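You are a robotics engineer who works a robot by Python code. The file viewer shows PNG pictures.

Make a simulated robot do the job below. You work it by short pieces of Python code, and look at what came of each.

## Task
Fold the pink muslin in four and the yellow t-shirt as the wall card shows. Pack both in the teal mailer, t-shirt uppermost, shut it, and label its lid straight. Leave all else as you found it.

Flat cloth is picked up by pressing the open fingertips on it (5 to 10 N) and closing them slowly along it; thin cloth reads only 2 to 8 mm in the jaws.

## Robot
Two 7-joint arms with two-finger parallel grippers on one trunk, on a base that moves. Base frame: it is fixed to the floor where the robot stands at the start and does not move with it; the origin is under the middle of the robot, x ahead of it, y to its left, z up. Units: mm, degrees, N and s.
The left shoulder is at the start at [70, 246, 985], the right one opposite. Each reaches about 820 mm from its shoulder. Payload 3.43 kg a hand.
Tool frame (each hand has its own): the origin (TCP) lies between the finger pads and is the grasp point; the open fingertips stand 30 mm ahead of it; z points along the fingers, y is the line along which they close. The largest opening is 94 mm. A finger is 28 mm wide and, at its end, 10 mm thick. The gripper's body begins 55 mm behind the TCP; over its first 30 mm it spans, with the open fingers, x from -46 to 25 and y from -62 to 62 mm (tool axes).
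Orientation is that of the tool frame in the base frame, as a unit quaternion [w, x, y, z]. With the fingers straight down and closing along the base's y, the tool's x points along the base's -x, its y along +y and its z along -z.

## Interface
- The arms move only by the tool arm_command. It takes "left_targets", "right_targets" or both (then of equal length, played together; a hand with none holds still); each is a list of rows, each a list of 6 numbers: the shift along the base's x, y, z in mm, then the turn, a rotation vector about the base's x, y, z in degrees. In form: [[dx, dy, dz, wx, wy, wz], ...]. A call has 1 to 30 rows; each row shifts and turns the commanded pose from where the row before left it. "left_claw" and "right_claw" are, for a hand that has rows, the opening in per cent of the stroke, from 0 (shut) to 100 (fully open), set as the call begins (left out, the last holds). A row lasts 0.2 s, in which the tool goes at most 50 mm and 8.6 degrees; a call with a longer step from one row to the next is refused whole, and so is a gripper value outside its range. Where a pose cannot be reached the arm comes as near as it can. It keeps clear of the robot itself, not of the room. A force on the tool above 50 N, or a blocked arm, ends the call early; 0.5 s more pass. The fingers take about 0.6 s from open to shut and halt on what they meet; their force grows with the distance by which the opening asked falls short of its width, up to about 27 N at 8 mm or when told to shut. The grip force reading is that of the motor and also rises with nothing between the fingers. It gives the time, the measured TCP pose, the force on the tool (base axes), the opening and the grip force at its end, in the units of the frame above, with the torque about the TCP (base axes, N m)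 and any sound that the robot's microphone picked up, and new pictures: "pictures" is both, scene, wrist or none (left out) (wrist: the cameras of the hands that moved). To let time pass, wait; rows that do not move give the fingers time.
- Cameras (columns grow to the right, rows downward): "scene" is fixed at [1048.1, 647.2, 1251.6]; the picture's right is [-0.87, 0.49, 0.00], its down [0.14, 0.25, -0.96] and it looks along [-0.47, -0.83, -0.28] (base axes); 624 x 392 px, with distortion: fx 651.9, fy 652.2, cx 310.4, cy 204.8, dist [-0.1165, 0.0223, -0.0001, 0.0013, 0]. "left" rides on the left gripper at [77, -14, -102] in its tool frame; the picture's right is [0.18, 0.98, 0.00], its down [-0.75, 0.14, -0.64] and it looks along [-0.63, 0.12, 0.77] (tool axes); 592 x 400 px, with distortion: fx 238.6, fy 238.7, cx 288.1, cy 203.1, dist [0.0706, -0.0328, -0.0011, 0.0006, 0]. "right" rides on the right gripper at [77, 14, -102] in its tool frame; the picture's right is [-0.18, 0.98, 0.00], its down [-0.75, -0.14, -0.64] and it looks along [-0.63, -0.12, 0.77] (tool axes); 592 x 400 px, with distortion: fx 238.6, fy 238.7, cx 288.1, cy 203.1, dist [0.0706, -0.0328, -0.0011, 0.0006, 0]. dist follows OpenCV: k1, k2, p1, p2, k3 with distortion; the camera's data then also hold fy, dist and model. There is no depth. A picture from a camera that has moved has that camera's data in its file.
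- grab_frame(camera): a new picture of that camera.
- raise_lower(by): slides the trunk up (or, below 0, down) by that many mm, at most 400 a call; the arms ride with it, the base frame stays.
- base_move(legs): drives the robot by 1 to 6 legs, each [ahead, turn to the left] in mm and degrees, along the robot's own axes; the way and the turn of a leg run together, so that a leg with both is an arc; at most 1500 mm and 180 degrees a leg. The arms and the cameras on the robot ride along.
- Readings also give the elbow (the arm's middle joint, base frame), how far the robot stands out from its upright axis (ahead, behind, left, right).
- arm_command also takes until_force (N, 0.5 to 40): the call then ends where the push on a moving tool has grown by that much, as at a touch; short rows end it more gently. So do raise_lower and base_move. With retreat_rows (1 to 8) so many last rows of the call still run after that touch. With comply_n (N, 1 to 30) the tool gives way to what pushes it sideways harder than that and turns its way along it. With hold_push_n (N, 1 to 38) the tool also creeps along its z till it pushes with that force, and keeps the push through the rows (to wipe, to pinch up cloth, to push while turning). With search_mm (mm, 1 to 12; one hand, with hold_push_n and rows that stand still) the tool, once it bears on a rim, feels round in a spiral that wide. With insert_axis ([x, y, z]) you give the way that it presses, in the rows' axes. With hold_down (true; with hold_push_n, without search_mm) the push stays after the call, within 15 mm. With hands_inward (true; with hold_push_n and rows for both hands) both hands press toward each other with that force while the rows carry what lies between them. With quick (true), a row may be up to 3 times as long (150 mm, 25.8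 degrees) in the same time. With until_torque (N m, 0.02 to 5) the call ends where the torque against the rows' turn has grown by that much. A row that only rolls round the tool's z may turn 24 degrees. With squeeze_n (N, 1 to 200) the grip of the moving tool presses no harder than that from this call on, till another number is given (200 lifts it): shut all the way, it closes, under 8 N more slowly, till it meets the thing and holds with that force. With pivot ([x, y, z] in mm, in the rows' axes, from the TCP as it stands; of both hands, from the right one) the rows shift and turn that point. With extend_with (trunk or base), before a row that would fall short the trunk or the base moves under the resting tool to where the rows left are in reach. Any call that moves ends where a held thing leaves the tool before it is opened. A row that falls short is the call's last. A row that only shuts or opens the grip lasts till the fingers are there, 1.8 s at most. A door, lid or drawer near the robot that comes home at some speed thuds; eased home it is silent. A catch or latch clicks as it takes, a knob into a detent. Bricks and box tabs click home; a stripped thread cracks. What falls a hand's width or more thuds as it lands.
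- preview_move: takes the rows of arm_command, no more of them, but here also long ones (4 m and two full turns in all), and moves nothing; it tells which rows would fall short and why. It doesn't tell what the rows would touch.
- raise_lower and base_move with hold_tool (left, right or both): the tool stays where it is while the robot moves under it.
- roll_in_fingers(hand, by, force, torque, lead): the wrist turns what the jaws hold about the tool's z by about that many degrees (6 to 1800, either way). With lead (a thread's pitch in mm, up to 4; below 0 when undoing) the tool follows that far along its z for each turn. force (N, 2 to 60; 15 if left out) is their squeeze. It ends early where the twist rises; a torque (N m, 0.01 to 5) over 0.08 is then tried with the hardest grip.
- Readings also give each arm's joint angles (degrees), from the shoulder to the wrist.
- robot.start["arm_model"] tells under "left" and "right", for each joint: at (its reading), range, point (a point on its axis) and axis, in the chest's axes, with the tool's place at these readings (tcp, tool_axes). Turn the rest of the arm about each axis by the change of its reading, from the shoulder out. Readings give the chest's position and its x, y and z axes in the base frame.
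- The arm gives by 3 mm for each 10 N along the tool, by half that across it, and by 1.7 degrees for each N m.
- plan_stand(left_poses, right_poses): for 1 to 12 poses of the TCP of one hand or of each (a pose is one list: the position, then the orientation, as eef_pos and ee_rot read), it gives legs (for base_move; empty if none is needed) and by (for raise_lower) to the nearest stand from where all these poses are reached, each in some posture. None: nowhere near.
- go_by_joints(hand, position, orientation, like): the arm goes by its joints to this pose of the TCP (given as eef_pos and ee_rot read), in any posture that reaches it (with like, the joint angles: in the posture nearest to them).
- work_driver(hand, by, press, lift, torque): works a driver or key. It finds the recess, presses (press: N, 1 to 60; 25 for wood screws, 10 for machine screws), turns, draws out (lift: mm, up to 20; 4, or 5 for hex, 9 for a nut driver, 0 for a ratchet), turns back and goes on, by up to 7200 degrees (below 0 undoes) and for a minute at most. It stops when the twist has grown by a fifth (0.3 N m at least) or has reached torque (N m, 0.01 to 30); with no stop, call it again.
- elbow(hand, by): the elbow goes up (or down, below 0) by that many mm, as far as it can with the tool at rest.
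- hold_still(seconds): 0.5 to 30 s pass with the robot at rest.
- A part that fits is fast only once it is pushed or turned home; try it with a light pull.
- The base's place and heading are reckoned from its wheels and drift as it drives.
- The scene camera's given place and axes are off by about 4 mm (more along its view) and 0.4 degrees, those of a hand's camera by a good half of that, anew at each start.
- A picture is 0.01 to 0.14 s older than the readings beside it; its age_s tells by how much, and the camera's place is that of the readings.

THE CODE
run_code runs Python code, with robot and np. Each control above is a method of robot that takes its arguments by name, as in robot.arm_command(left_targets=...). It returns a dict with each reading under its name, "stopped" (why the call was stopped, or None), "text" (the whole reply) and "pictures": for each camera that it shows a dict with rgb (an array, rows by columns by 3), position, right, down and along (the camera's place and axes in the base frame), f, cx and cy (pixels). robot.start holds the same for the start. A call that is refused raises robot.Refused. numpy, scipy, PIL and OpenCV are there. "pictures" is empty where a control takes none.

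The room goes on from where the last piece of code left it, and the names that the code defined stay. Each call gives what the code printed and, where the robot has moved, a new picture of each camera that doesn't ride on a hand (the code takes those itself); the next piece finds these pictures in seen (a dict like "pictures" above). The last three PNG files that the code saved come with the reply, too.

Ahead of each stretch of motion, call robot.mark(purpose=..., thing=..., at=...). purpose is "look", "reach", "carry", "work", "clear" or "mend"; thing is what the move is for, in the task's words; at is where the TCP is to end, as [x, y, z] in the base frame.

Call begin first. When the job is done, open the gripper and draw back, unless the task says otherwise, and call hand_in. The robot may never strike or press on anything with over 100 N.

Request:
begin()

```text
The code runs in /workdir/runs/start0.
t: 0.0
left_eef_pos: [498.2, -22.7, 957.8]
left_ee_rot: [0.0, 0.001, 1.0, 0.0]
left_ft_force: [0.0, 0.0, 0.0]
left_wrist_torque: [0.0, 0.0, 0.0]
left_grip_width: 94.0
left_gripper_force: 0.1
left_joint angles: [124.7, 8.0, 71.5, 75.3, 92.5, 106.6, -153.0]
left_elbow: [314.0, 259.0, 1142.0]
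right_eef_pos: [375.3, -444.3, 1021.1]
right_ee_rot: [0.0, 0.0, 1.0, 0.001]
right_ft_force: [0.0, 0.0, 0.0]
right_wrist_torque: [0.0, 0.0, 0.0]
right_grip_width: 94.0
right_gripper_force: 0.1
right_joint angles: [163.4, -17.2, -50.7, 105.0, 52.3, -94.0, -25.6]
right_elbow: [169.0, -183.0, 1251.0]
trunk travel left (down, up): [-565.0, 275.0]
robot x, y, heading: [0.7, -1.3, -0.1]
stands out: [560.0, 270.0, 330.0, 510.0]
chest position: [0.1, -0.1, 984.8]
chest axes: [[1.0, -0.0001, -0.0001], [0.0001, 1.0, 0.0001], [0.0001, -0.0001, 1.0]]
at 0 s; pictures: scene
```

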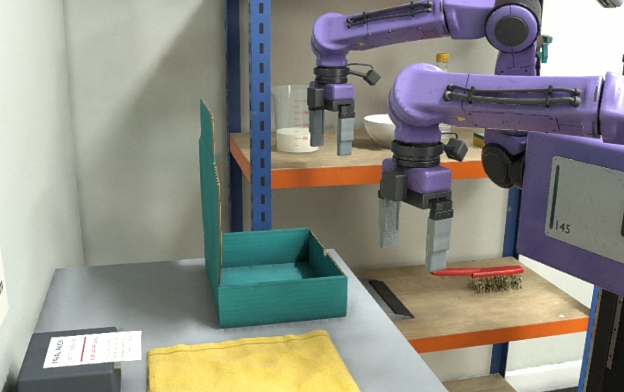

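```python
from PIL import Image
import cv2, json
def save(p,name,scale=1):
    im=Image.fromarray(np.asarray(p['rgb']).astype(np.uint8))
    if scale!=1: im=im.resize((int(im.width*scale),int(im.height*scale)),Image.LANCZOS)
    im.save(name)
print(robot.start.keys())
print(robot.start['text'])
print(robot.start['arm_model'])
P={}
for c in ['scene','left','right']:
    r=robot.grab_frame(camera=c)
    print(r.keys())
    p=r['pictures'][c]
    P[c]=p
    print({k:v for k,v in p.items() if k!='rgb'})
    save(p,c+'0.png',2)
```

```text
dict_keys(['stopped', 'text', 't', 'left_eef_pos', 'left_ee_rot', 'left_ft_force', 'left_wrist_torque', 'left_grip_width', 'left_gripper_force', 'left_joint angles', 'left_elbow', 'right_eef_pos', 'right_ee_rot', 'right_ft_force', 'right_wrist_torque', 'right_grip_width', 'right_gripper_force', 'right_joint angles', 'right_elbow', 'trunk travel left (down, up)', 'robot x, y, heading', 'stands out', 'chest position', 'chest axes', 'pictures', 'arm_model'])
t: 0.0
left_eef_pos: [498.2, -22.7, 957.8]
left_ee_rot: [0.0, 0.001, 1.0, 0.0]
left_ft_force: [0.0, 0.0, 0.0]
left_wrist_torque: [0.0, 0.0, 0.0]
left_grip_width: 94.0
left_gripper_force: 0.1
left_joint angles: [124.7, 8.0, 71.5, 75.3, 92.5, 106.6, -153.0]
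left_elbow: [314.0, 259.0, 1142.0]
right_eef_pos: [375.3, -444.3, 1021.1]
right_ee_rot: [0.0, 0.0, 1.0, 0.001]
right_ft_force: [0.0, 0.0, 0.0]
right_wrist_torque: [0.0, 0.0, 0.0]
right_grip_width: 94.0
right_gripper_force: 0.1
right_joint angles: [163.4, -17.2, -50.7, 105.0, 52.3, -94.0, -25.6]
right_elbow: [169.0, -183.0, 1251.0]
trunk travel left (down, up): [-565.0, 275.0]
robot x, y, heading: [0.7, -1.3, -0.1]
stands out: [560.0, 270.0, 330.0, 510.0]
chest position: [0.1, -0.1, 984.8]
chest axes: [[1.0, -0.0001, -0.0001], [0.0001, 1.0, 0.0001], [0.0001, -0.0001, 1.0]]
{'left': {'at': [124.67, 7.97, 71.55, 75.26, 92.5, 106.55, -153.05], 'range': [[-66.0, 170.0], [-23.0, 147.0], [-147.0, 147.0], [2.0, 144.0], [-164.0, 164.0], [-164.0, 164.0], [-172.0, 172.0]], 'point': [[69.9, 177.2, 0.1], [69.9, 246.4, 0.1], [140.6, 258.4, 49.0], [314.2, 258.7, 157.7], [387.4, 176.3, 171.4], [498.0, -22.3, 163.2], [498.0, -22.4, 108.2]], 'axis': [[0.0, -1.0, 0.0001], [-0.5689, 0.0001, 0.8224], [-0.8145, -0.1387, -0.5634], [0.5036, 0.3133, -0.8051], [-0.4859, 0.8733, 0.0359], [0.394, 0.7714, 0.4997], [-0.0001, 0.0007, 1.0]], 'slides': [False, False, False, False, False, False, False], 'tcp': [498.0, -22.5, -26.8], 'tool_axes': [[-1.0, 0.002, -0.0001], [0.002, 1.0, -0.0006], [0.0001, -0.0007, -1.0]]}, 'right': {'at': [163.44, -17.21, -50.74, 104.96, 52.32, -94.01, -25.57], 'range': [[-66.0, 170.0], [-23.0, 147.0], [-147.0, 147.0], [2.0, 144.0], [-164.0, 164.0], [-164.0, 164.0], [-172.0, 172.0]], 'point': [[69.9, -177.0, 0.1], [69.9, -246.2, 0.1], [93.5, -220.5, 79.6], [168.6, -182.4, 266.4], [243.5, -264.3, 271.7], [375.1, -444.2, 226.6], [375.1, -444.1, 171.6]], 'axis': [[0.0, -1.0, 0.0001], [0.9586, 0.0, -0.2848], [0.2721, 0.2959, 0.9156], [0.6889, 0.6045, -0.4001], [0.5789, -0.7909,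 -0.1983], [-0.3741, -0.7806, -0.5007], [0.0, 0.0007, -1.0]], 'slides': [False, False, False, False, False, False, False], 'tcp': [375.1, -444.0, 36.6], 'tool_axes': [[-1.0, 0.0003, 0.0], [0.0003, 1.0, 0.0007], [0.0, 0.0007, -1.0]]}}
dict_keys(['stopped', 'text', 'taken', 'pictures'])
{'position': array([1048.1,  647.2, 1251.6]), 'right': array([-0.8702,  0.4926,  0.    ]), 'down': array([ 0.139 ,  0.2456, -0.9593]), 'along': array([-0.4726, -0.8349, -0.2823]), 'f': 651.9, 'cx': 310.4, 'cy': 204.8, 'fy': 652.2, 'dist': array([-1.165e-01,  2.230e-02, -1.000e-04,  1.300e-03,  0.000e+00]), 'model': 'radial', 'age_s': 0.106}
dict_keys(['stopped', 'text', 'taken', 'pictures'])
{'position': array([ 421.6,  -37.2, 1060. ]), 'right': array([-1.829e-01,  9.831e-01, -1.000e-04]), 'down': array([0.7537, 0.1403, 0.6422]), 'along': array([ 0.6314,  0.1174, -0.7665]), 'f': 238.6, 'cx': 288.1, 'cy': 203.1, 'fy': 238.7, 'dist': array([ 0.0706, -0.0328, -0.0011,  0.0006,  0.    ]), 'model': 'radial', 'age_s': 0.106}
dict_keys(['stopped', 'text', 'taken', 'pictures'])
{'position': array([ 298.1, -429.8, 1122.5]), 'right': array([0.1837, 0.983 , 0.0014]), 'down': array([ 0.7536, -0.1417,  0.6419]), 'along': array([ 0.6312, -0.1168, -0.7668]), 'f': 238.6, 'cx': 288.1, 'cy': 203.1, 'fy': 238.7, 'dist': array([ 0.0706, -0.0328, -0.0011,  0.0006,  0.    ]), 'model': 'radial', 'age_s': 0.122}
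at 0 s; pictures: scene0.png, left0.png, right0.png
```

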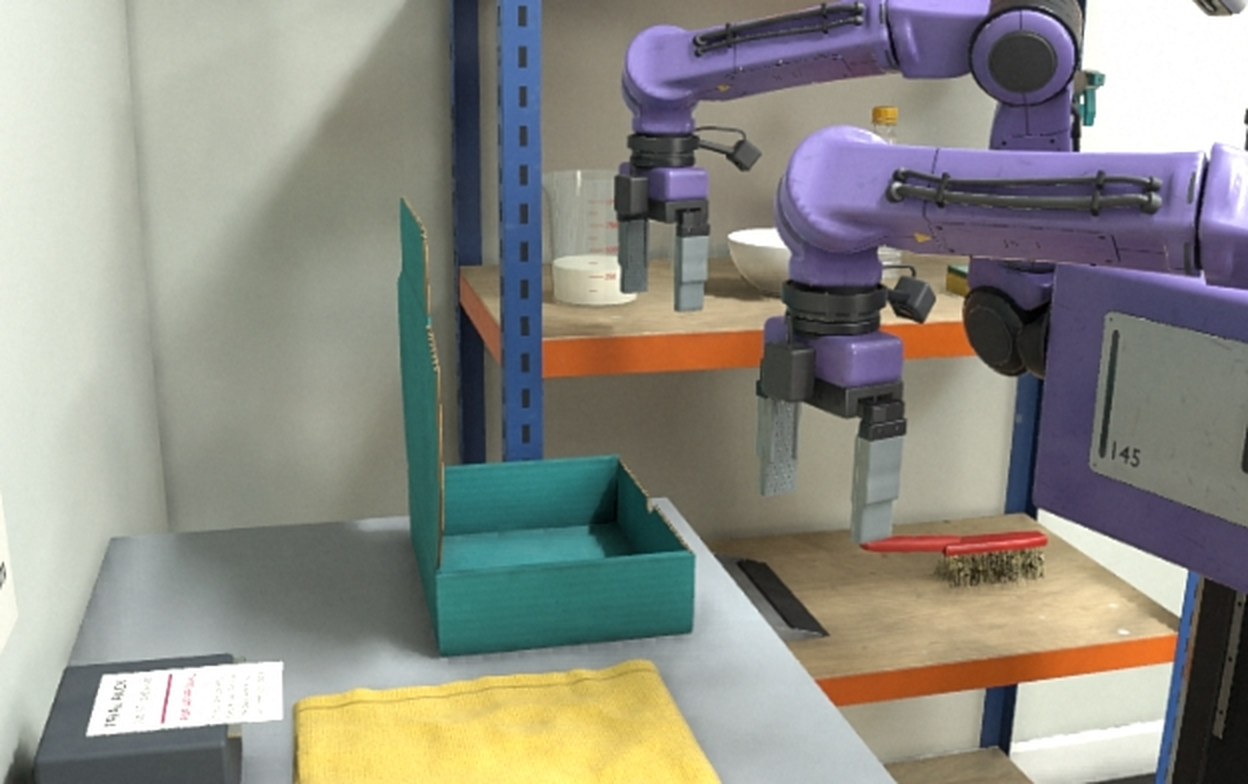

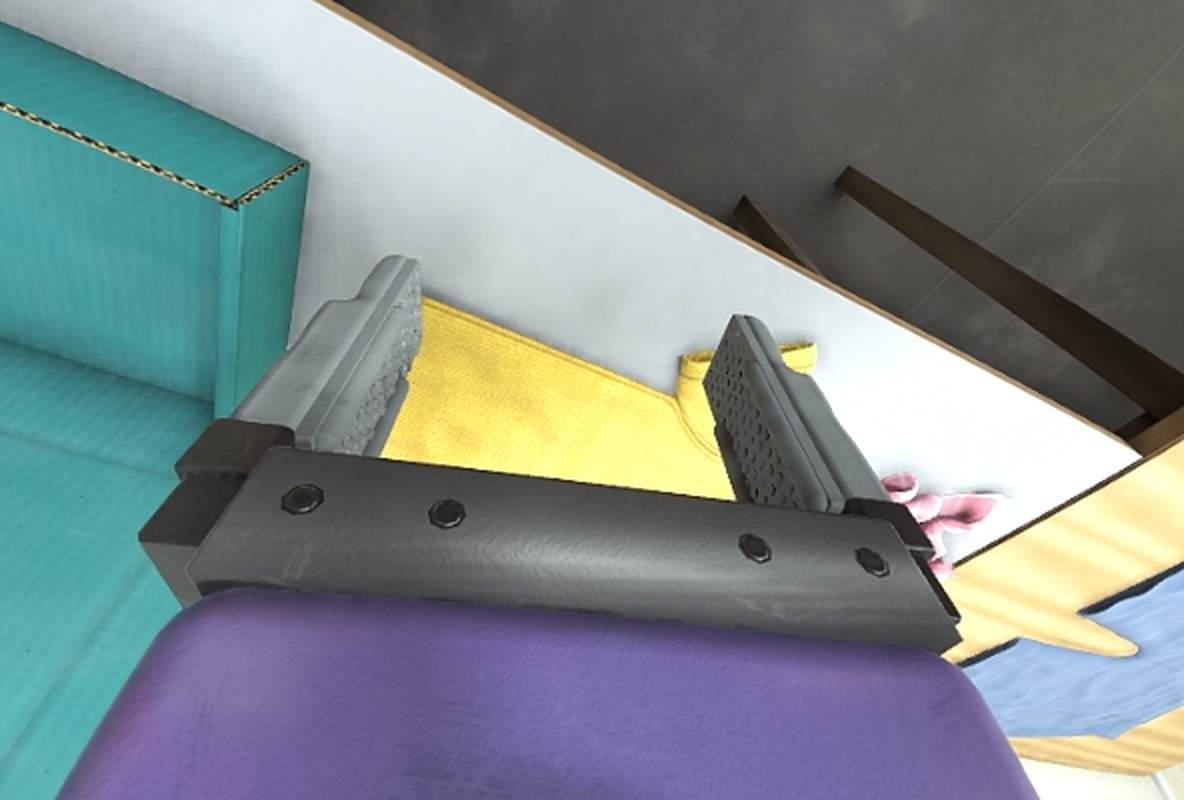

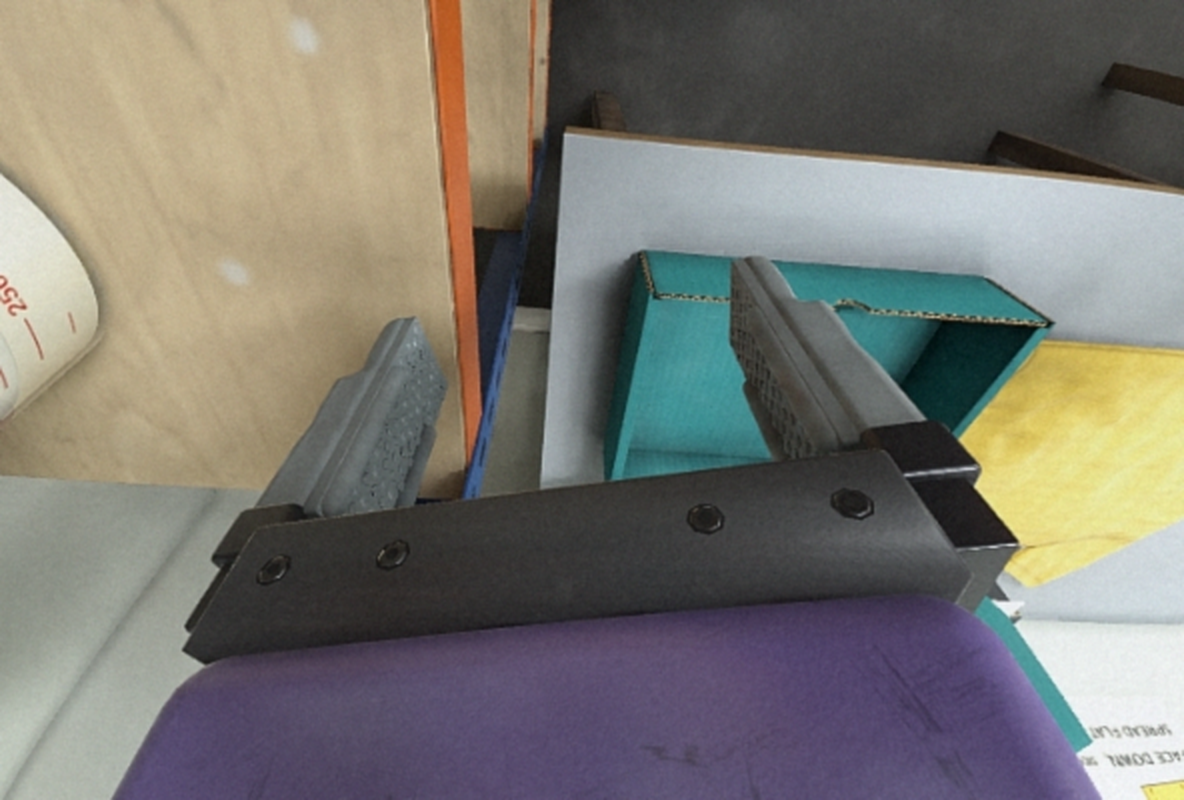

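```python
from scipy.spatial.transform import Rotation as Rot
def K(p): return np.array([[p['f'],0,p['cx']],[0,p.get('fy',p['f']),p['cy']],[0,0,1.]])
def Rm(p):
    M=np.array([p['right'],p['down'],p['along']],float)
    u,s,vt=np.linalg.svd(M); return u@vt
def ray(p,uv):
    uv=np.array(uv,float).reshape(-1,1,2)
    n=cv2.undistortPointsIter(uv,K(p),np.array(p['dist']),None,None,(cv2.TERM_CRITERIA_COUNT|cv2.TERM_CRITERIA_EPS,50,1e-9)).reshape(-1,2)
    d=np.c_[n,np.ones(len(n))]@Rm(p)
    return d/np.linalg.norm(d,axis=1,keepdims=True)
def onz(p,uv,z):
    d=ray(p,uv); o=np.array(p['position'],float)
    return (o+d*((z-o[2])/d[:,2])[:,None]).squeeze()
def onplane(p,uv,pt,nrm):
    d=ray(p,uv); o=np.array(p['position'],float); nrm=np.array(nrm,float)
    return (o+d*(((np.array(pt)-o)@nrm)/(d@nrm))[:,None]).squeeze()
def proj(p,X):
    X=np.array(X,float).reshape(-1,3)
    c=(X-p['position'])@Rm(p).T
    x=c[:,0]/c[:,2]; y=c[:,1]/c[:,2]
    k1,k2,p1,p2,k3=p['dist']; r2=x*x+y*y
    f=1+k1*r2+k2*r2*r2+k3*r2**3
    xd=x*f+2*p1*x*y+p2*(r2+2*x*x); yd=y*f+p1*(r2+2*y*y)+2*p2*x*y
    uv=np.c_[p['f']*xd+p['cx'],p.get('fy',p['f'])*yd+p['cy']]
    bad=(c[:,2]<=1)|(r2>2.6)
    uv[bad]=-1e4
    return uv
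def tri(obs):
    A=np.zeros((3,3));b=np.zeros(3);L=[]
    for p,uv in obs:
        d=ray(p,uv)[0];o=np.array(p['position'],float);M=np.eye(3)-np.outer(d,d);A+=M;b+=M@o;L.append((M,o))
    X=np.linalg.solve(A,b)
    return X.round(1),[round(float(np.linalg.norm(M@(X-o))),1) for M,o in L]
def ortho(p,z,xr,yr,res=1.0,grid=50,name=None,marks=None):
    # top view: up = +x, left = +y
    xs=np.arange(xr[1],xr[0],-res); ys=np.arange(yr[1],yr[0],-res)
    Y,X=np.meshgrid(ys,xs)
    uv=proj(p,np.c_[X.ravel(),Y.ravel(),np.full(X.size,z)]).astype(np.float32)
    im=cv2.remap(np.asarray(p['rgb']).astype(np.uint8),uv[:,0].reshape(X.shape),uv[:,1].reshape(X.shape),cv2.INTER_CUBIC)
    im=np.ascontiguousarray(im)
    if grid:
        ov=im.copy()
        for x in np.arange(np.ceil(xr[0]/grid)*grid,xr[1],grid):
            r=int(round((xr[1]-x)/res)); cv2.line(ov,(0,r),(im.shape[1],r),(0,0,255),1)
        for y in np.arange(np.ceil(yr[0]/grid)*grid,yr[1],grid):
            c=int(round((yr[1]-y)/res)); cv2.line(ov,(c,0),(c,im.shape[0]),(0,0,255),1)
        im=cv2.addWeighted(ov,0.3,im,0.7,0)
        for x in np.arange(np.ceil(xr[0]/grid)*grid,xr[1],grid):
            r=int(round((xr[1]-x)/res)); cv2.putText(im,str(int(x)),(2,r-2),0,0.4,(255,0,0),1)
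        for y in np.arange(np.ceil(yr[0]/grid)*grid,yr[1],grid):
            c=int(round((yr[1]-y)/res)); cv2.putText(im,str(int(y)),(c+2,12),0,0.4,(255,0,0),1)
    if marks is not None:
        for m in marks:
            cv2.circle(im,(int(round((yr[1]-m[1])/res)),int(round((xr[1]-m[0])/res))),4,(255,0,0),1)
    if name: Image.fromarray(im).save(name)
    return im
S,L,R=P['scene'],P['left'],P['right']
# table near-right corner
print(tri([(S,(333.5,249.5)),(R,(283,66))]))
# box near-left top corner, near right top
print(tri([(S,(346.5,277)),(R,(526,162)),(L,(118,103))]))
print(tri([(S,(309,228.5)),(R,(327,148))]))
print(tri([(S,(346,316)),(L,(153,81)),(R,(494,139))]))
```

```text
(array([ 365.3, -450.6,  772.3]), [4.8, 4.8])
(array([ 516.6, -164.9,  846.8]), [4.7, 4.3, 1.4])
(array([ 449.8, -408.9,  844.7]), [3.5, 3.5])
(array([ 516.6, -163.1,  779.5]), [5.5, 2.9, 4.8])
at 0 s; pictures: none, as the robot has not moved
```

```python
a=ortho(S,775,(250,1250),(-700,700),1.25,100,'o1.png')
b=ortho(L,775,(250,1250),(-700,900),1.25,100,'o2.png')
c=ortho(R,775,(250,1250),(-700,700),1.25,100,'o3.png')
```

```text
at 0 s; pictures: o1.png, o2.png, o3.png
```

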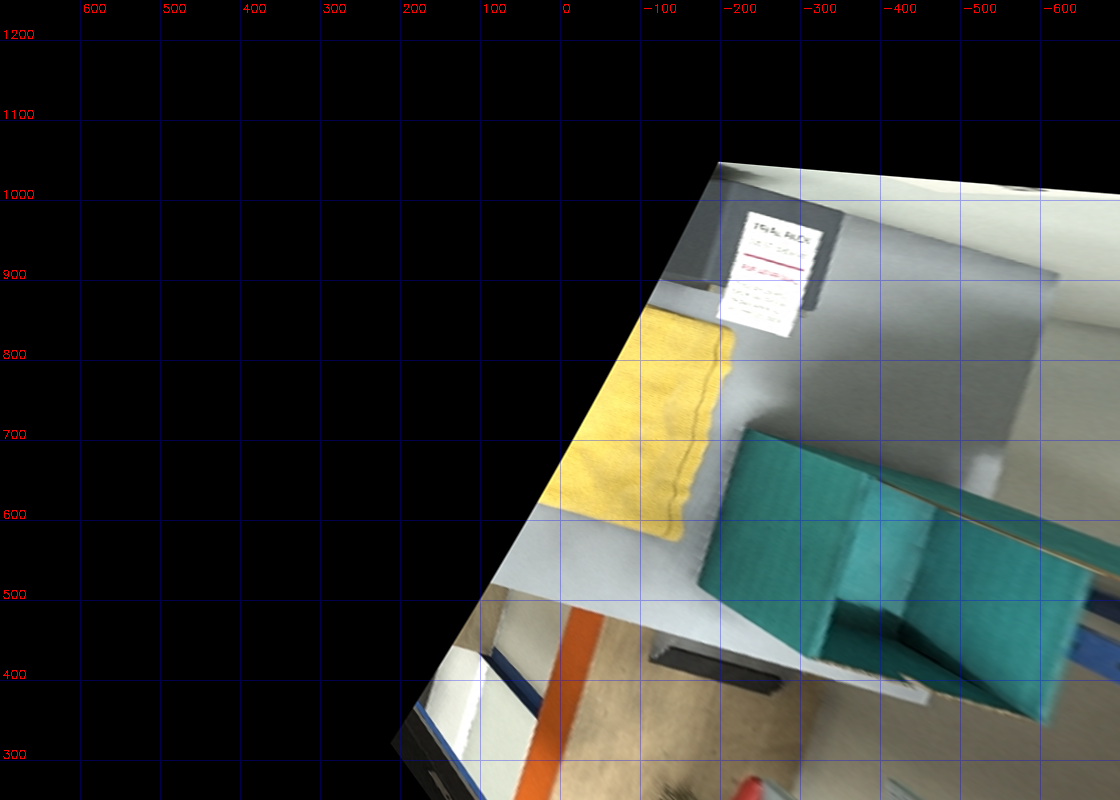

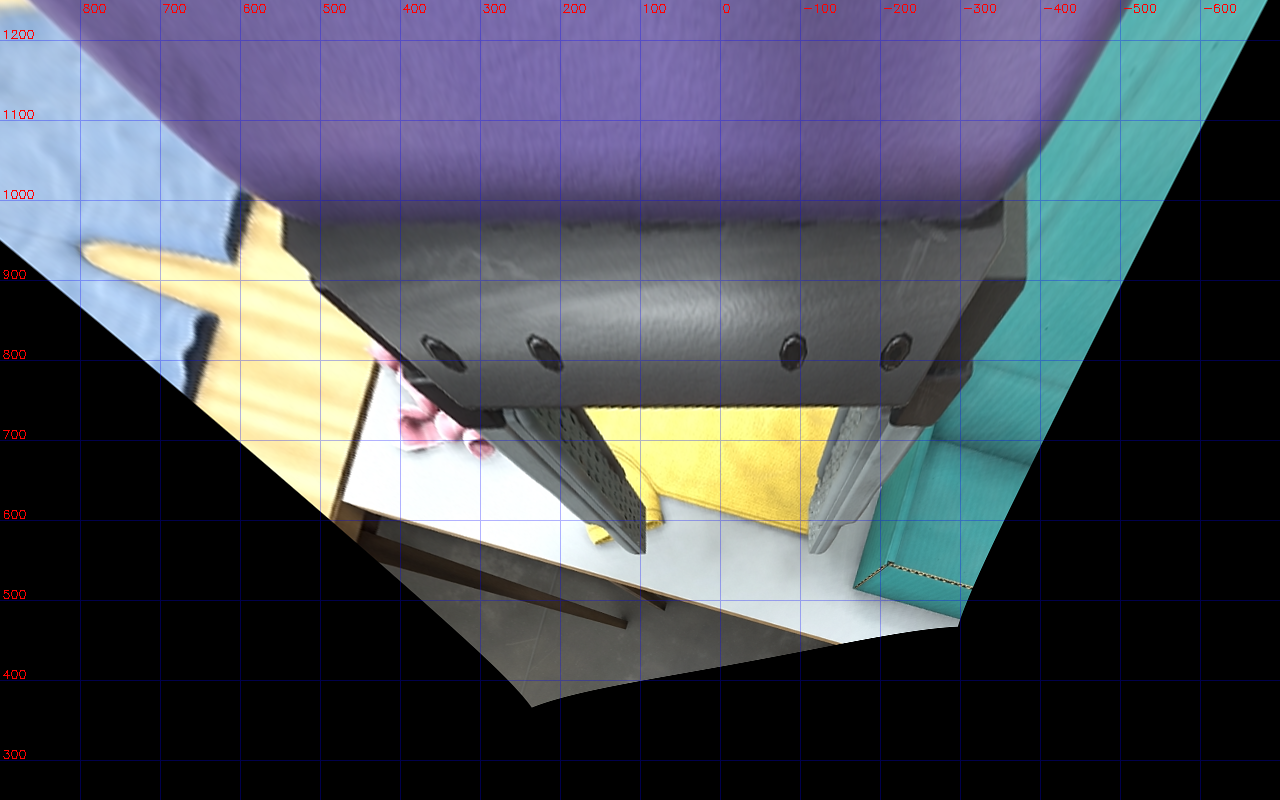

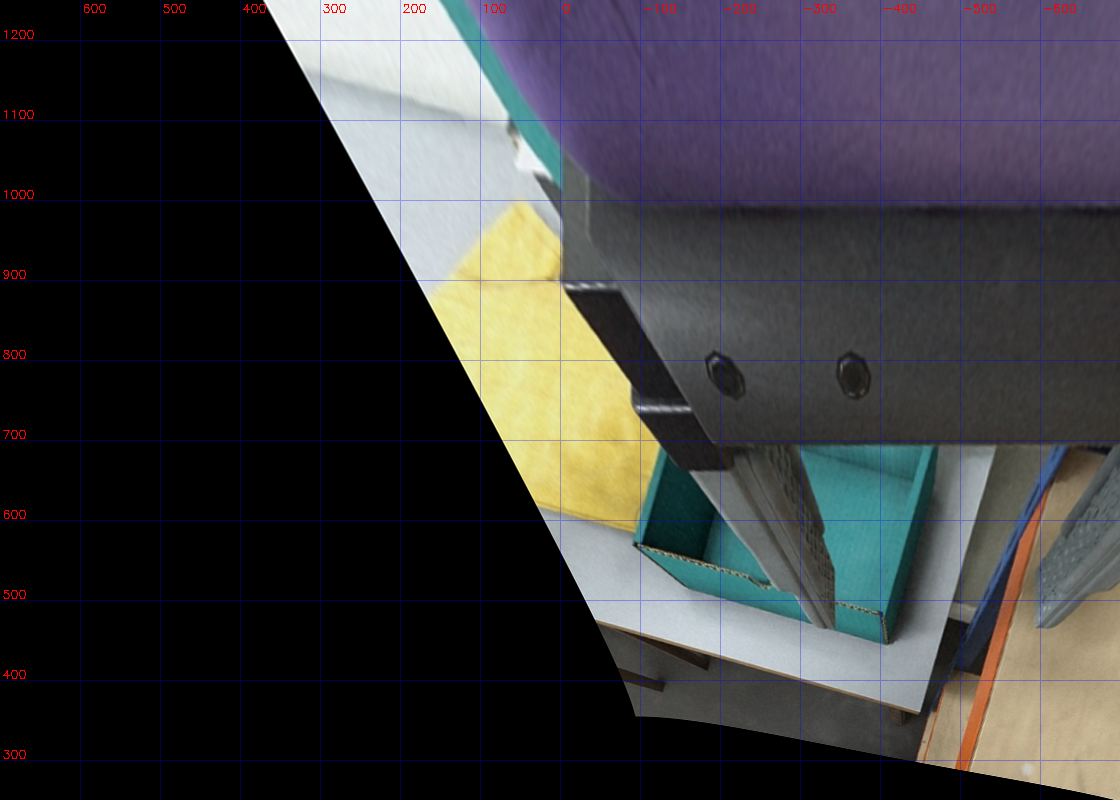

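```python
ZT=775
e1=onz(R,(283,66),ZT); e2=onz(L,(570,228),ZT); e3=onz(L,(160,2),ZT); e4=onz(R,(590,96),ZT)
print(e1,e2,e3,e4)
d=e2-e1; TH=-np.degrees(np.arctan2(d[0],d[1])); print(TH)
U=np.array([np.cos(np.radians(TH)),np.sin(np.radians(TH)),0]);V=np.array([-U[1],U[0],0]);Z=np.array([0,0,1.])
RT=np.c_[U,V,Z]
def T(X): return (np.array(X,float)@RT).round(1)
def B(X): return np.array(X,float)@RT.T
for e in (e1,e2,e3,e4): print(T(e))
print('back right',T(onz(S,(55,269),ZT)))
print('wall base',T(onz(R,(560,312),ZT)))
for u in (1060,1100):
  print(u,'card',[T(onplane(R,q,B([u,0,0]),U)) for q in [(570,381),(575,367),(580,395)]],[T(onplane(S,q,B([u,0,0]),U)) for q in [(0,245),(8,310),(0,330)]])
print('shelf',T(tri([(S,(271,170)),(R,(232,200))])[0]))
print('jug',T(tri([(S,(297,150)),(R,(20,150))])[0]))
print('hands',T(robot.start['left_eef_pos']),T(robot.start['right_eef_pos']))
print('lid top',T(onplane(S,(201,99),B([745,0,0]),U)),T(onplane(S,(219,182),B([745,0,0]),U)),T(onplane(S,(220,286),B([745,0,0]),U)),T(onz(S,(220,327),ZT)))
print('column',[T(onplane(S,q,[0,0,0],[0,1,0])) for q in [(588,390),(597,290)]], [onplane(S,q,[0,177,0],[0,1,0]) for q in [(518,252),(527,133),(623,292)]])
```

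```text
[ 360.74354298 -447.62995574  775.        ] [624.82839839 471.10663239 775.        ] [ 447.14751312 -149.06459391  775.        ] [474.30728233 -45.6641397  775.        ]
-16.036952905603442
[ 470.4 -330.6  775. ]
[470.4 625.4 775. ]
[470.9 -19.7 775. ]
[468.5  87.1 775. ]
back right [1045.2 -345.3  775. ]
wall base [1034.9  528.1  775. ]
1060 card [array([1060. ,  433.1,  946.5]), array([1060. ,  476. ,  914.7]), array([1060.,  438.,  980.])] [array([1060. ,  -14.1,  943.2]), array([1060. ,   -3.7,  846.8]), array([1060. ,   54.9,  844. ])]
1100 card [array([1100. ,  479.7,  935.8]), array([1100. ,  525.3,  902. ]), array([1100. ,  485. ,  971.3])] [array([1100. , -174. ,  889.9]), array([1100. , -161.8,  776.9]), array([1100. ,  -93.1,  773.6])]
shelf [ 589.5 -381.   928.7]
jug [ 515.5 -527.6  949.8]
hands [485.1 115.8 957.8] [ 483.4 -323.3 1021.1]
lid top [ 745.  -303.4 1101.6] [ 745.    -2.6 1018.6] [745.  -62.5 830.8] [751.  -28.5 775. ]
column [array([ 82.3,  23.7, 585.5]), array([101.1,  29.1, 793.7])] [array([517.57539384, 177.        , 999.78984468]), array([ 520.79681894,  177.        , 1133.30573175]), array([304.97275948, 177.        , 902.76207384])]
at 0 s; pictures: none, as the robot has not moved
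```

```python
ST=dict(robot.start)
def upd(r):
    for k,v in r.items():
        if k not in('pictures',): ST[k]=v
    return r
def q2R(q): return Rot.from_quat([q[1],q[2],q[3],q[0]])
def R2q(R_): 
    q=R_.as_quat(); return [float(q[3]),float(q[0]),float(q[1]),float(q[2])]
def pose(h): return np.array(ST[h+'_eef_pos'],float),q2R(ST[h+'_ee_rot'])
R0=Rot.from_matrix(np.diag([-1.,1,-1]))
def ori(yaw=0,pitch=0,roll=0,th=None):
    # table-frame: yaw about z (0: camera on robot's side), pitch>0 leans fingers away from camera side (forward), roll>0 leans fingers to the hand's left
    th=TH if th is None else th
    return Rot.from_euler('z',th+yaw,degrees=True)*Rot.from_euler('y',-pitch,degrees=True)*Rot.from_euler('x',roll,degrees=True)*R0
def seglen(a,b,step,rstep):
    return max(np.linalg.norm(b[0]-a[0])/step,np.degrees((b[1]*a[1].inv()).magnitude())/rstep)
def interp(a,b,t):
    return a[0]+(b[0]-a[0])*t, Rot.from_rotvec((b[1]*a[1].inv()).as_rotvec()*t)*a[1]
def torows(ps):
    return [list(map(float,np.r_[b[0]-a[0],np.degrees((b[1]*a[1].inv()).as_rotvec())])) for a,b in zip(ps[:-1],ps[1:])]
def plan(wl=None,wr=None,step=40,rstep=7.5,n=None,start=None):
    W={}
    for h,w in(('left',wl),('right',wr)):
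        if w is not None: W[h]=[(start or {}).get(h) or pose(h)]+[(np.array(p,float),o) for p,o in w]
    m=max(len(w) for w in W.values())
    if all(len(w)==m for w in W.values()):
        Ls={h:np.array([max(seglen(w[i],w[i+1],step,rstep) for w in W.values()) for i in range(m-1)]) for h in W}
    else:
        Ls={h:np.array([seglen(w[i],w[i+1],step,rstep) for i in range(len(w)-1)]) for h,w in W.items()}
    N=n or max(1,int(np.ceil(max(l.sum() for l in Ls.values())-1e-6)))
    out={}
    for h,w in W.items():
        c=np.r_[0,np.cumsum(Ls[h]+1e-9)]; ps=[w[0]]
        for k in range(1,N+1):
            s=c[-1]*k/N; i=min(np.searchsorted(c,s,side='left')-1,len(w)-2); i=max(i,0)
            ps.append(interp(w[i],w[i+1],min(1,(s-c[i])/(c[i+1]-c[i]))))
        out[h+'_targets']=torows(ps)
    return out
def show(r):
    s='t=%.1f stopped=%s'%(r.get('t',0),r.get('stopped'))
    for h in('left','right'):
        p,o=pose(h); M=RT.T@o.as_matrix()
        s+='\n %s T%s z%s y%s F%s w%.1f g%.1f J%s'%(h,T(p),M[:,2].round(2),M[:,1].round(2),T(ST[h+'_ft_force']),ST[h+'_grip_width'],ST[h+'_gripper_force'],np.round(ST[h+'_joint angles']).astype(int))
    known=('t:','left_','right_','trunk','robot x','stands','chest')
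    ex=[l for l in r['text'].split('\n') if not l.startswith(known)]
    print(s,('\n '+' | '.join(ex)) if ex else '')
def run(rows,quiet=False,**kw):
    N=len(next(iter(rows.values())))
    nch=int(np.ceil(N/30)); sz=int(np.ceil(N/nch))
    for i in range(0,N,sz):
        r=upd(robot.arm_command(**{k:v[i:i+sz] for k,v in rows.items()},**kw))
        if r['stopped']: break
    if not quiet: show(r)
    return r
def prev(rows):
    r=robot.preview_move(**rows); print(r['text']); return r
def snap(c):
    p=robot.grab_frame(camera=c)['pictures'][c]; HIST.append((c,ST.get('t'),p)); return p
HIST=[]
def saveup(p,name,scale=2):
    im=Image.fromarray(np.asarray(p['rgb']).astype(np.uint8)).rotate(180)
    im.resize((int(im.width*scale),int(im.height*scale)),Image.LANCZOS).save(name)
def orthoT(p,z,ur,vr,res=1.0,grid=50,name=None,marks=None,lines=None):
    q=dict(p); q['position']=np.array(p['position'])@RT
    for k in('right','down','along'): q[k]=np.array(p[k])@RT
    im=ortho(q,z,ur,vr,res,grid,None,marks)
    if lines:
        for l in lines:
            pts=np.array([[(vr[1]-m[1])/res,(ur[1]-m[0])/res] for m in l]).round().astype(np.int32)
            cv2.polylines(im,[pts],False,(255,0,255),1)
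    if name: Image.fromarray(im).save(name)
    return im
rows=plan([([370,200,1230],ori(0,5,0,0))],[([540,-70,1150],ori(0,45,0,0))])
print(len(rows['left_targets'])); r=prev(rows); print(r.keys())
```

```text
11
left hand would fall short: row 8, 9, 10, 11 (row 8: joint 7 at its end (1 is at the shoulder); short by 34.0 mm and 0.0 degrees; another posture of the arm reaches the last pose; with extend_with the robot looks for a place from which the rows are in reach)
right hand would fall short: row 2, 3, 4, 5, 6, 7, 8, 9, 10, 11 (row 2: the arm would meet the robot's body; short by 37.0 mm and 4.0 degrees; the last pose is in reach with the trunk moved by -100.0 mm; with extend_with the robot looks for a place from which the rows are in reach)
dict_keys(['stopped', 'text', 'left hand would fall short', 'right hand would fall short', 'pictures'])
at 0 s; pictures: scene
```

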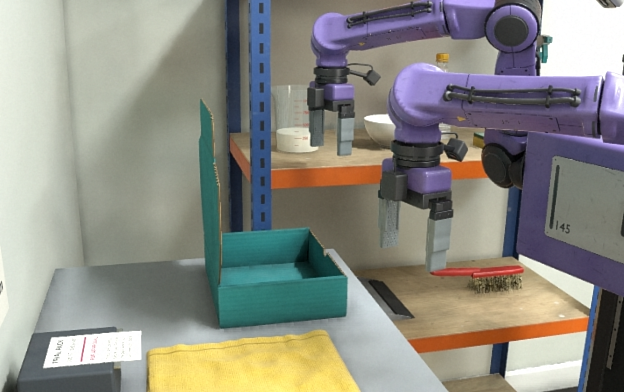

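```python
from scipy.optimize import least_squares
AM=robot.start['arm_model']
def fk(h,q,full=False):
    m=AM[h]; Rc=np.eye(3); tc=np.zeros(3); pts=[];axs=[]
    for i in range(7):
        a=np.array(m['axis'][i]);a=a/np.linalg.norm(a); p=np.array(m['point'][i])
        pts.append(Rc@p+tc); axs.append(Rc@a)
        th=np.radians(q[i]-m['at'][i]); Kx=np.array([[0,-a[2],a[1]],[a[2],0,-a[0]],[-a[1],a[0],0]])
        Ri=np.eye(3)+np.sin(th)*Kx+(1-np.cos(th))*Kx@Kx
        tc=Rc@(p-Ri@p)+tc; Rc=Rc@Ri
    pos=Rc@np.array(m['tcp'])+tc; Ro=Rc@np.array(m['tool_axes']).T
    return (pos,Ro,np.array(pts),np.array(axs)) if full else (pos,Ro)
def ik(h,p,Rt,q0,w=0.02,marg=3):
    lo,hi=np.array(AM[h]['range']).T; q0=np.clip(q0,lo+marg+.01,hi-marg-.01)
    def f(q):
        a,b=fk(h,q); return np.r_[a-p,Rot.from_matrix(b@Rt.T).as_rotvec()*300,w*(q-q0)]
    s=least_squares(f,q0,bounds=(lo+marg,hi-marg),max_nfev=60)
    e=f(s.x); return s.x,np.linalg.norm(e[:3]),np.degrees(np.linalg.norm(e[3:6])/300)
def chestT():
    return np.array(ST['chest position']),np.array(ST['chest axes']).T
def sols(h,p,Rt,n=30,seed=0):
    rs=np.random.RandomState(seed); lo,hi=np.array(AM[h]['range']).T; out=[]
    for i in range(n):
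        q,e,er=ik(h,p,Rt,lo+(hi-lo)*rs.rand(7),w=0.001)
        if e<1 and er<.5: out.append((q.round(),fk(h,q,True)[2][3].round()))
    return out
for h in('left','right'):
    print(h,fk(h,AM[h]['at'])[0], fk(h,np.zeros(7),True)[2].round())
for h,p,o in[('left',[400,200,0],ori(0,0,0,0)),('right',[400,-200,0],ori(0,0,0,0))]:
    print(h)
    for s in sorted(sols(h,np.array(p),o.as_matrix(),24),key=lambda s:(np.sign(s[0][5]),s[1][2])): print(s)
```

```text
left [498.  -22.5 -26.8] [[  70.  177.    0.]
 [  70.  246.    0.]
 [  70.  246.  -87.]
 [  40.  246. -289.]
 [  70.  246. -396.]
 [  70.  246. -624.]
 [  70.  246. -679.]]
right [ 375.1 -444.    36.6] [[  70. -177.    0.]
 [  70. -246.    0.]
 [  70. -246.  -87.]
 [  40. -246. -289.]
 [  70. -246. -397.]
 [  70. -246. -624.]
 [  70. -246. -679.]]
left
(array([ 103.,   55.,  109.,  116.,   -9., -148.,  126.]), array([252., 468.,  52.]))
(array([ 107.,   56.,  105.,  116.,  -11., -144.,  122.]), array([246., 470.,  61.]))
(array([ 111.,   56.,  100.,  116.,  -13., -140.,  119.]), array([241., 471.,  70.]))
(array([ 114.,   57.,   96.,  116.,  -14., -137.,  116.]), array([237., 472.,  79.]))
(array([ 120.,   57.,   90.,  116.,  -15., -132.,  111.]), array([229., 472.,  93.]))
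(array([ -41.,  125., -111.,  116.,  -17., -119.,   98.]), array([203., 467., 135.]))
(array([ 157.,   47.,   48.,  116.,  -15., -105.,   84.]), array([170., 445., 188.]))
(array([ 162.,   44.,   42.,  116.,  -13., -102.,   79.]), array([160., 435., 203.]))
(array([ 140.,   54.,   68.,  116.,   83.,  118., -162.]), array([201., 466., 139.]))
(array([ 145.,   53.,   62.,  116.,   87.,  115., -162.]), array([194., 462., 151.]))
(array([ 147.,   52.,   60.,  116.,   89.,  114., -162.]), array([191., 460., 156.]))
(array([ 155.,   49.,   51.,  116.,   96.,  107., -162.]), array([175., 450., 180.]))
(array([ 157.,   48.,   48.,  116.,   98.,  105., -163.]), array([171., 445., 187.]))
right
(array([ 104.,   55.,  108.,  116.,  -10., -147.,  125.]), array([ 251., -468.,   54.]))
(array([ 105.,   55.,  106.,  116.,  -10., -145.,  124.]), array([ 249., -469.,   57.]))
(array([ 111.,   56.,  100.,  116.,  -13., -140.,  118.]), array([ 241., -471.,   71.]))
(array([ 114.,   56.,   97.,  116.,  -14., -137.,  116.]), array([ 237., -471.,   78.]))
(array([ 120.,   57.,   90.,  116.,  -15., -132.,  111.]), array([ 229., -472.,   93.]))
(array([ -41.,  125., -111.,  116.,  -17., -119.,   98.]), array([ 203., -467.,  135.]))
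(array([ 157.,   48.,   48.,  116.,  -15., -105.,   84.]), array([ 170., -445.,  188.]))
(array([ 162.,   44.,   42.,  116.,  -13., -101.,   79.]), array([ 160., -435.,  203.]))
(array([ 138.,   55.,   70.,  116.,   82.,  120., -163.]), array([ 204., -467.,  134.]))
(array([ 145.,   53.,   62.,  116.,   87.,  115., -162.]), array([ 193., -462.,  152.]))
(array([ 147.,   52.,   60.,  116.,   89.,  113., -162.]), array([ 190., -460.,  157.]))
(array([ 155.,   49.,   51.,  116.,   96.,  108., -162.]), array([ 176., -450.,  179.]))
(array([ 157.,   48.,   48.,  116.,   98.,  105., -163.]), array([ 171., -445.,  187.]))
at 0 s; pictures: none, as the robot has not moved
```

```python
for tl,tr in [(([400,190,1060],ori(10,5,0,0)),([440,-250,1021],ori(0,20,0,0))),
              (([400,190,1060],ori(10,5,0,0)),([500,-150,980],ori(0,40,0,0))),
              (([400,190,1060],ori(10,5,0,0)),([375,-340,1021],ori(0,0,0,0))),
              (([400,190,1060],ori(10,5,0,0)),([420,-250,960],ori(0,0,0,0)))]:
    rows=plan([tl],[tr]); print(len(rows['left_targets'])); r=prev(rows); print()
for tr in [([500,-150,980],ori(0,40,0,0)),([540,-70,980],ori(0,45,0,0))]:
    for s in sorted(sols('right',np.array(tr[0])-[0,0,985],tr[1].as_matrix(),40),key=lambda s:(np.sign(s[0][5]),s[1][1])): print(s)
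    print()
```

```text
7
right hand would fall short: row 2, 3, 4, 5, 6, 7 (row 2: the arm would meet the robot's body; short by 17.0 mm and 2.0 degrees; another posture of the arm reaches the last pose; with extend_with the robot looks for a place from which the rows are in reach)

9
right hand would fall short: row 2, 3, 4, 5, 6, 7, 8, 9 (row 2: the arm would meet the robot's body; short by 36.0 mm and 4.0 degrees; another posture of the arm reaches the last pose; with extend_with the robot looks for a place from which the rows are in reach)

7
right hand would fall short: row 3, 4, 5, 6, 7 (row 3: the arm would meet the robot's body; short by 6.0 mm and 0.0 degrees; another posture of the arm reaches the last pose; with extend_with the robot looks for a place from which the rows are in reach)

7
right hand would fall short: row 3, 4, 5, 6, 7 (row 3: the arm would meet the robot's body; short by 29.0 mm and 0.0 degrees; another posture of the arm reaches the last pose; with extend_with the robot looks for a place from which the rows are in reach)

(array([ -63.,  128.,  -93.,  123.,  -73., -101.,  103.]), array([ 250., -456.,   90.]))
(array([136.,  49.,  68., 123., -71., -87.,  99.]), array([ 224., -449.,  142.]))
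(array([ -43.,  131., -114.,  123.,  -71.,  -86.,   99.]), array([ 221., -447.,  147.]))
(array([141.,  48.,  62., 123., -71., -83.,  98.]), array([ 215., -443.,  158.]))
(array([ -33.,  135., -124.,  123.,  -70.,  -77.,   96.]), array([ 204., -435.,  176.]))
(array([  82.,   45.,  124.,  123.,  -72., -130.,  111.]), array([ 291., -435.,  -13.]))
(array([  77.,   43.,  129.,  123.,  -72., -135.,  113.]), array([ 296., -427.,  -31.]))
(array([155.,  41.,  48., 123., -68., -69.,  93.]), array([ 187., -419.,  203.]))
(array([  74.,   41.,  133.,  123.,  -71., -140.,  115.]), array([ 300., -418.,  -46.]))
(array([167.,  29.,  35., 123., -62., -54.,  86.]), array([ 152., -374.,  248.]))
(array([ 128.,   51.,   76.,  123.,   52.,   93., -135.]), array([ 236., -454.,  119.]))
(array([ 102.,   51.,  103.,  123.,   34.,  111., -147.]), array([ 267., -454.,   50.]))
(array([ 127.,   51.,   77.,  123.,   52.,   94., -135.]), array([ 237., -454.,  116.]))
(array([ 136.,   49.,   67.,  123.,   58.,   87., -131.]), array([ 223., -448.,  144.]))
(array([ 145.,   46.,   59.,  123.,   65.,   80., -128.]), array([ 208., -439.,  169.]))
(array([  77.,   43.,  129.,  123.,    6.,  136., -169.]), array([ 297., -425.,  -34.]))
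(array([ 153.,   42.,   50.,  123.,   72.,   71., -125.]), array([ 191., -424.,  196.]))
(array([ -22.,  142., -136.,  123.,   78.,   65., -124.]), array([ 178., -409.,  215.]))
(array([ 161.,   36.,   41.,  123.,   81.,   62., -123.]), array([ 170., -400.,  226.]))
(array([ 161.,   36.,   41.,  123.,   81.,   62., -123.]), array([ 170., -399.,  227.]))
(array([ 66.,  34., 141., 123., -19., 155., 169.]), array([ 308., -392.,  -81.]))
(array([ 66.,  34., 141., 123., -19., 155., 169.]), array([ 308., -392.,  -81.]))

(array([127.,  33.,  74., 112., -79., -87., 107.]), array([ 281., -381.,  149.]))
(array([137.,  30.,  63., 112., -76., -77., 105.]), array([ 259., -367.,  186.]))
(array([  84.,   30.,  117.,  112.,  -86., -127.,  112.]), array([ 335., -366.,  -12.]))
(array([140.,  29.,  60., 112., -76., -74., 105.]), array([ 253., -362.,  194.]))
(array([  65.,   16.,  137.,  112.,  -89., -151.,  114.]), array([ 337., -308.,  -98.]))
(array([167.,   3.,  32., 112., -55., -37.,  86.]), array([ 160., -244.,  277.]))
(array([ 110.,   35.,   91.,  112.,   34.,  103., -135.]), array([ 309., -389.,   86.]))
(array([ 103.,   35.,   98.,  112.,   27.,  109., -140.]), array([ 317., -387.,   61.]))
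(array([ 123.,   34.,   78.,  112.,   46.,   92., -126.]), array([ 289., -385.,  133.]))
(array([ 125.,   34.,   75.,  112.,   48.,   89., -125.]), array([ 284., -383.,  143.]))
(array([ 132.,   32.,   69.,  112.,   54.,   83., -121.]), array([ 272., -376.,  165.]))
(array([ 135.,   31.,   65.,  112.,   58.,   79., -119.]), array([ 264., -371.,  178.]))
(array([ 140.,   29.,   61.,  112.,   62.,   75., -117.]), array([ 254., -363.,  193.]))
(array([  77.,   26.,  125.,  112.,   -9.,  136., -169.]), array([ 338., -349.,  -45.]))
(array([ 66.,  16., 137., 112., -34., 151., 169.]), array([ 337., -309.,  -97.]))
(array([ 66.,  16., 137., 112., -34., 151., 169.]), array([ 337., -309.,  -97.]))
(array([ 158.,   15.,   42.,  112.,   86.,   51., -111.]), array([ 198., -301.,  256.]))
(array([ 163.,    9.,   37.,  112.,   95.,   44., -111.]), array([ 179., -275.,  269.]))
at 0 s; pictures: scene
```

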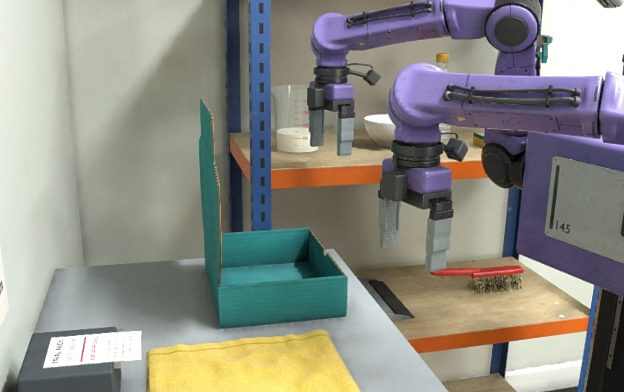

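```python
robot.mark(purpose="reach",thing="work table with muslin and t-shirt",at=[750,0,1140])
r=upd(robot.base_move(legs=[[0,31.5]])); show(r); print(r['robot x, y, heading'])
r=upd(robot.raise_lower(by=180)); show(r)
pl=snap('left');pr=snap('right')
saveup(pl,'a.png');saveup(pr,'b.png')
```

```text
t=2.1 stopped=None
 left T[353.  351.6 958.1] z[ 0.  0. -1.] y[-0.74  0.68  0.  ] F[-0.1 -0.   0.2] w94.0 g0.0 J[ 125    8   72   75   92  107 -153]
 right T[ 581.5  -23.3 1021.3] z[-0.  0. -1.] y[-0.74  0.68  0.  ] F[-0.1  0.1 -0.2] w94.0 g0.1 J[164 -17 -51 105  52 -94 -26] 
[-1.4, -1.2, 31.7]
t=4.7 stopped=None
 left T[ 353.   352.  1136.9] z[ 0.  0. -1.] y[-0.74  0.68  0.  ] F[0.2 0.1 1.1] w94.0 g0.0 J[ 125    8   72   75   92  106 -153]
 right T[ 580.9  -22.6 1200.7] z[-0.  0. -1.] y[-0.74  0.68  0.  ] F[ 0.2 -0.1 -0.1] w94.0 g0.1 J[164 -17 -51 105  52 -94 -26]
at 5 s; pictures: scene, a.png, b.png
```

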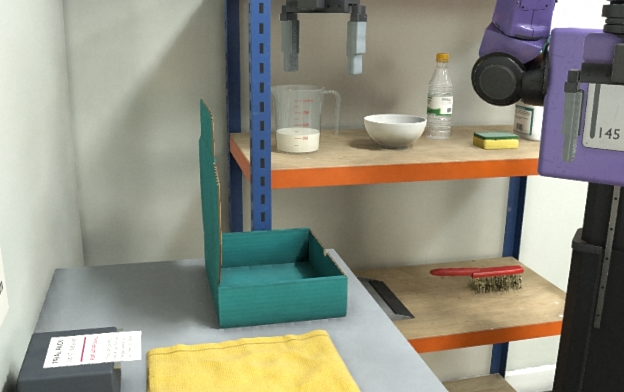

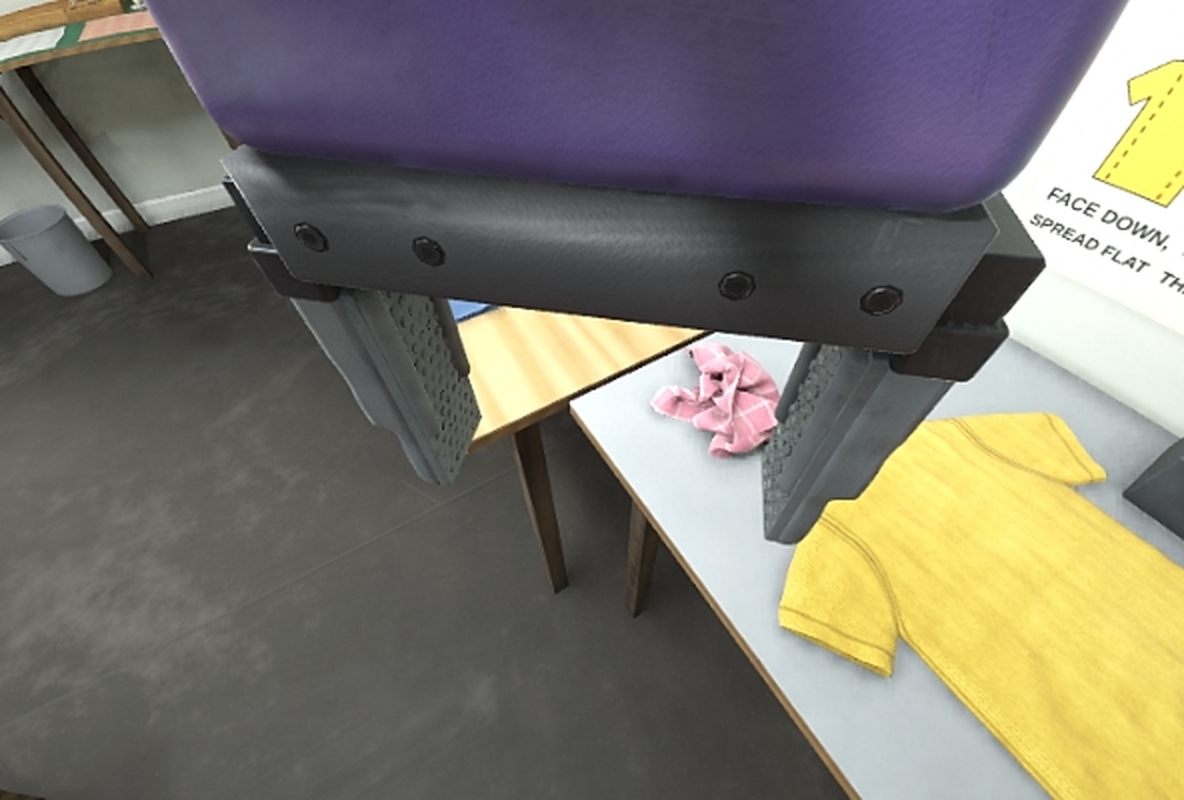

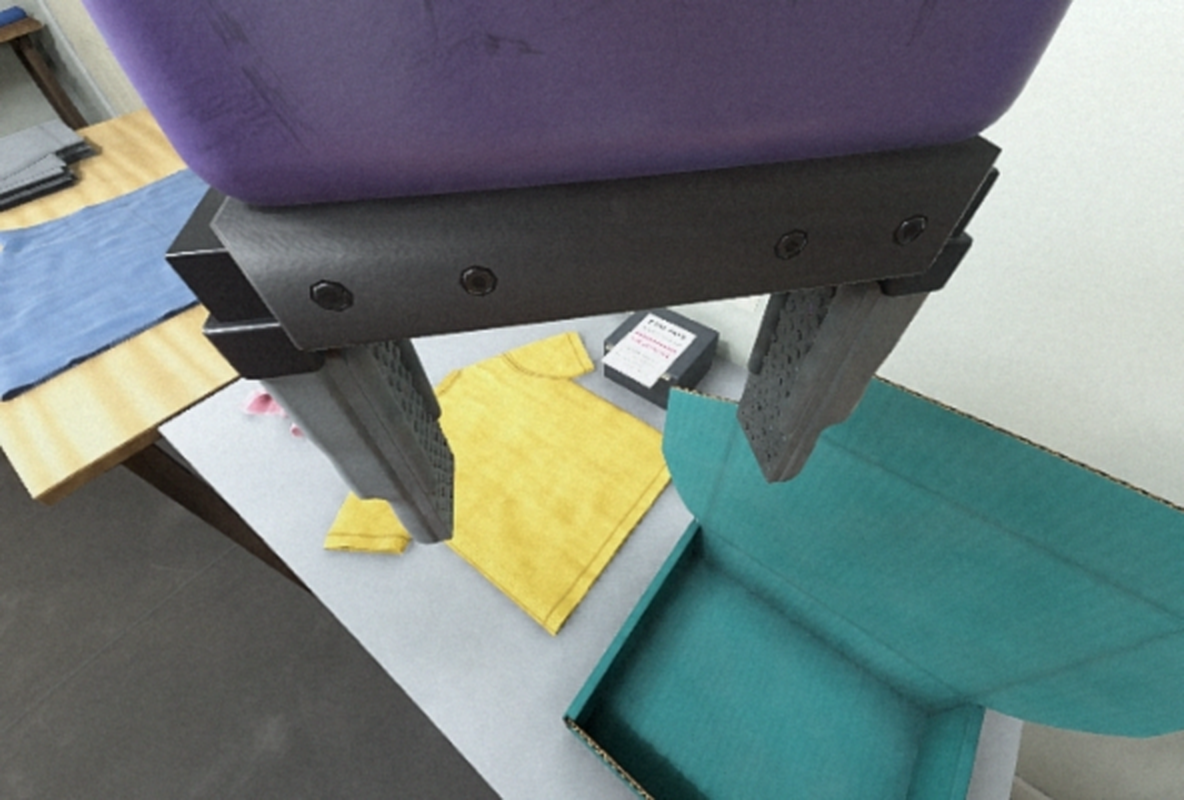

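```python
P1L,P1R=pl,pr
r=upd(robot.base_move(legs=[[326,0],[0,-47.7]])); show(r); print(r['robot x, y, heading'],T(r['chest position']))
pl=snap('left');pr=snap('right')
saveup(pl,'a.png');saveup(pr,'b.png')
orthoT(P1L,ZT,(430,1080),(-50,700),0.8,50,'o1.png');
```

```text
t=9.2 stopped=None
 left T[ 717.4  212.9 1138.1] z[ 0.  0. -1.] y[0.01 1.   0.  ] F[-1.1 -0.7  0.9] w94.0 g0.0 J[ 125    8   72   75   92  107 -153]
 right T[ 590.3 -207.  1202.1] z[ 0.  0. -1.] y[0.01 1.   0.  ] F[-0.6  0.   0.1] w94.0 g0.0 J[164 -17 -51 105  52 -94 -25] 
[275.1, 170.9, -16.7] [ 219.6  240.7 1164.7]
at 9 s; pictures: scene, a.png, b.png, o1.png
```

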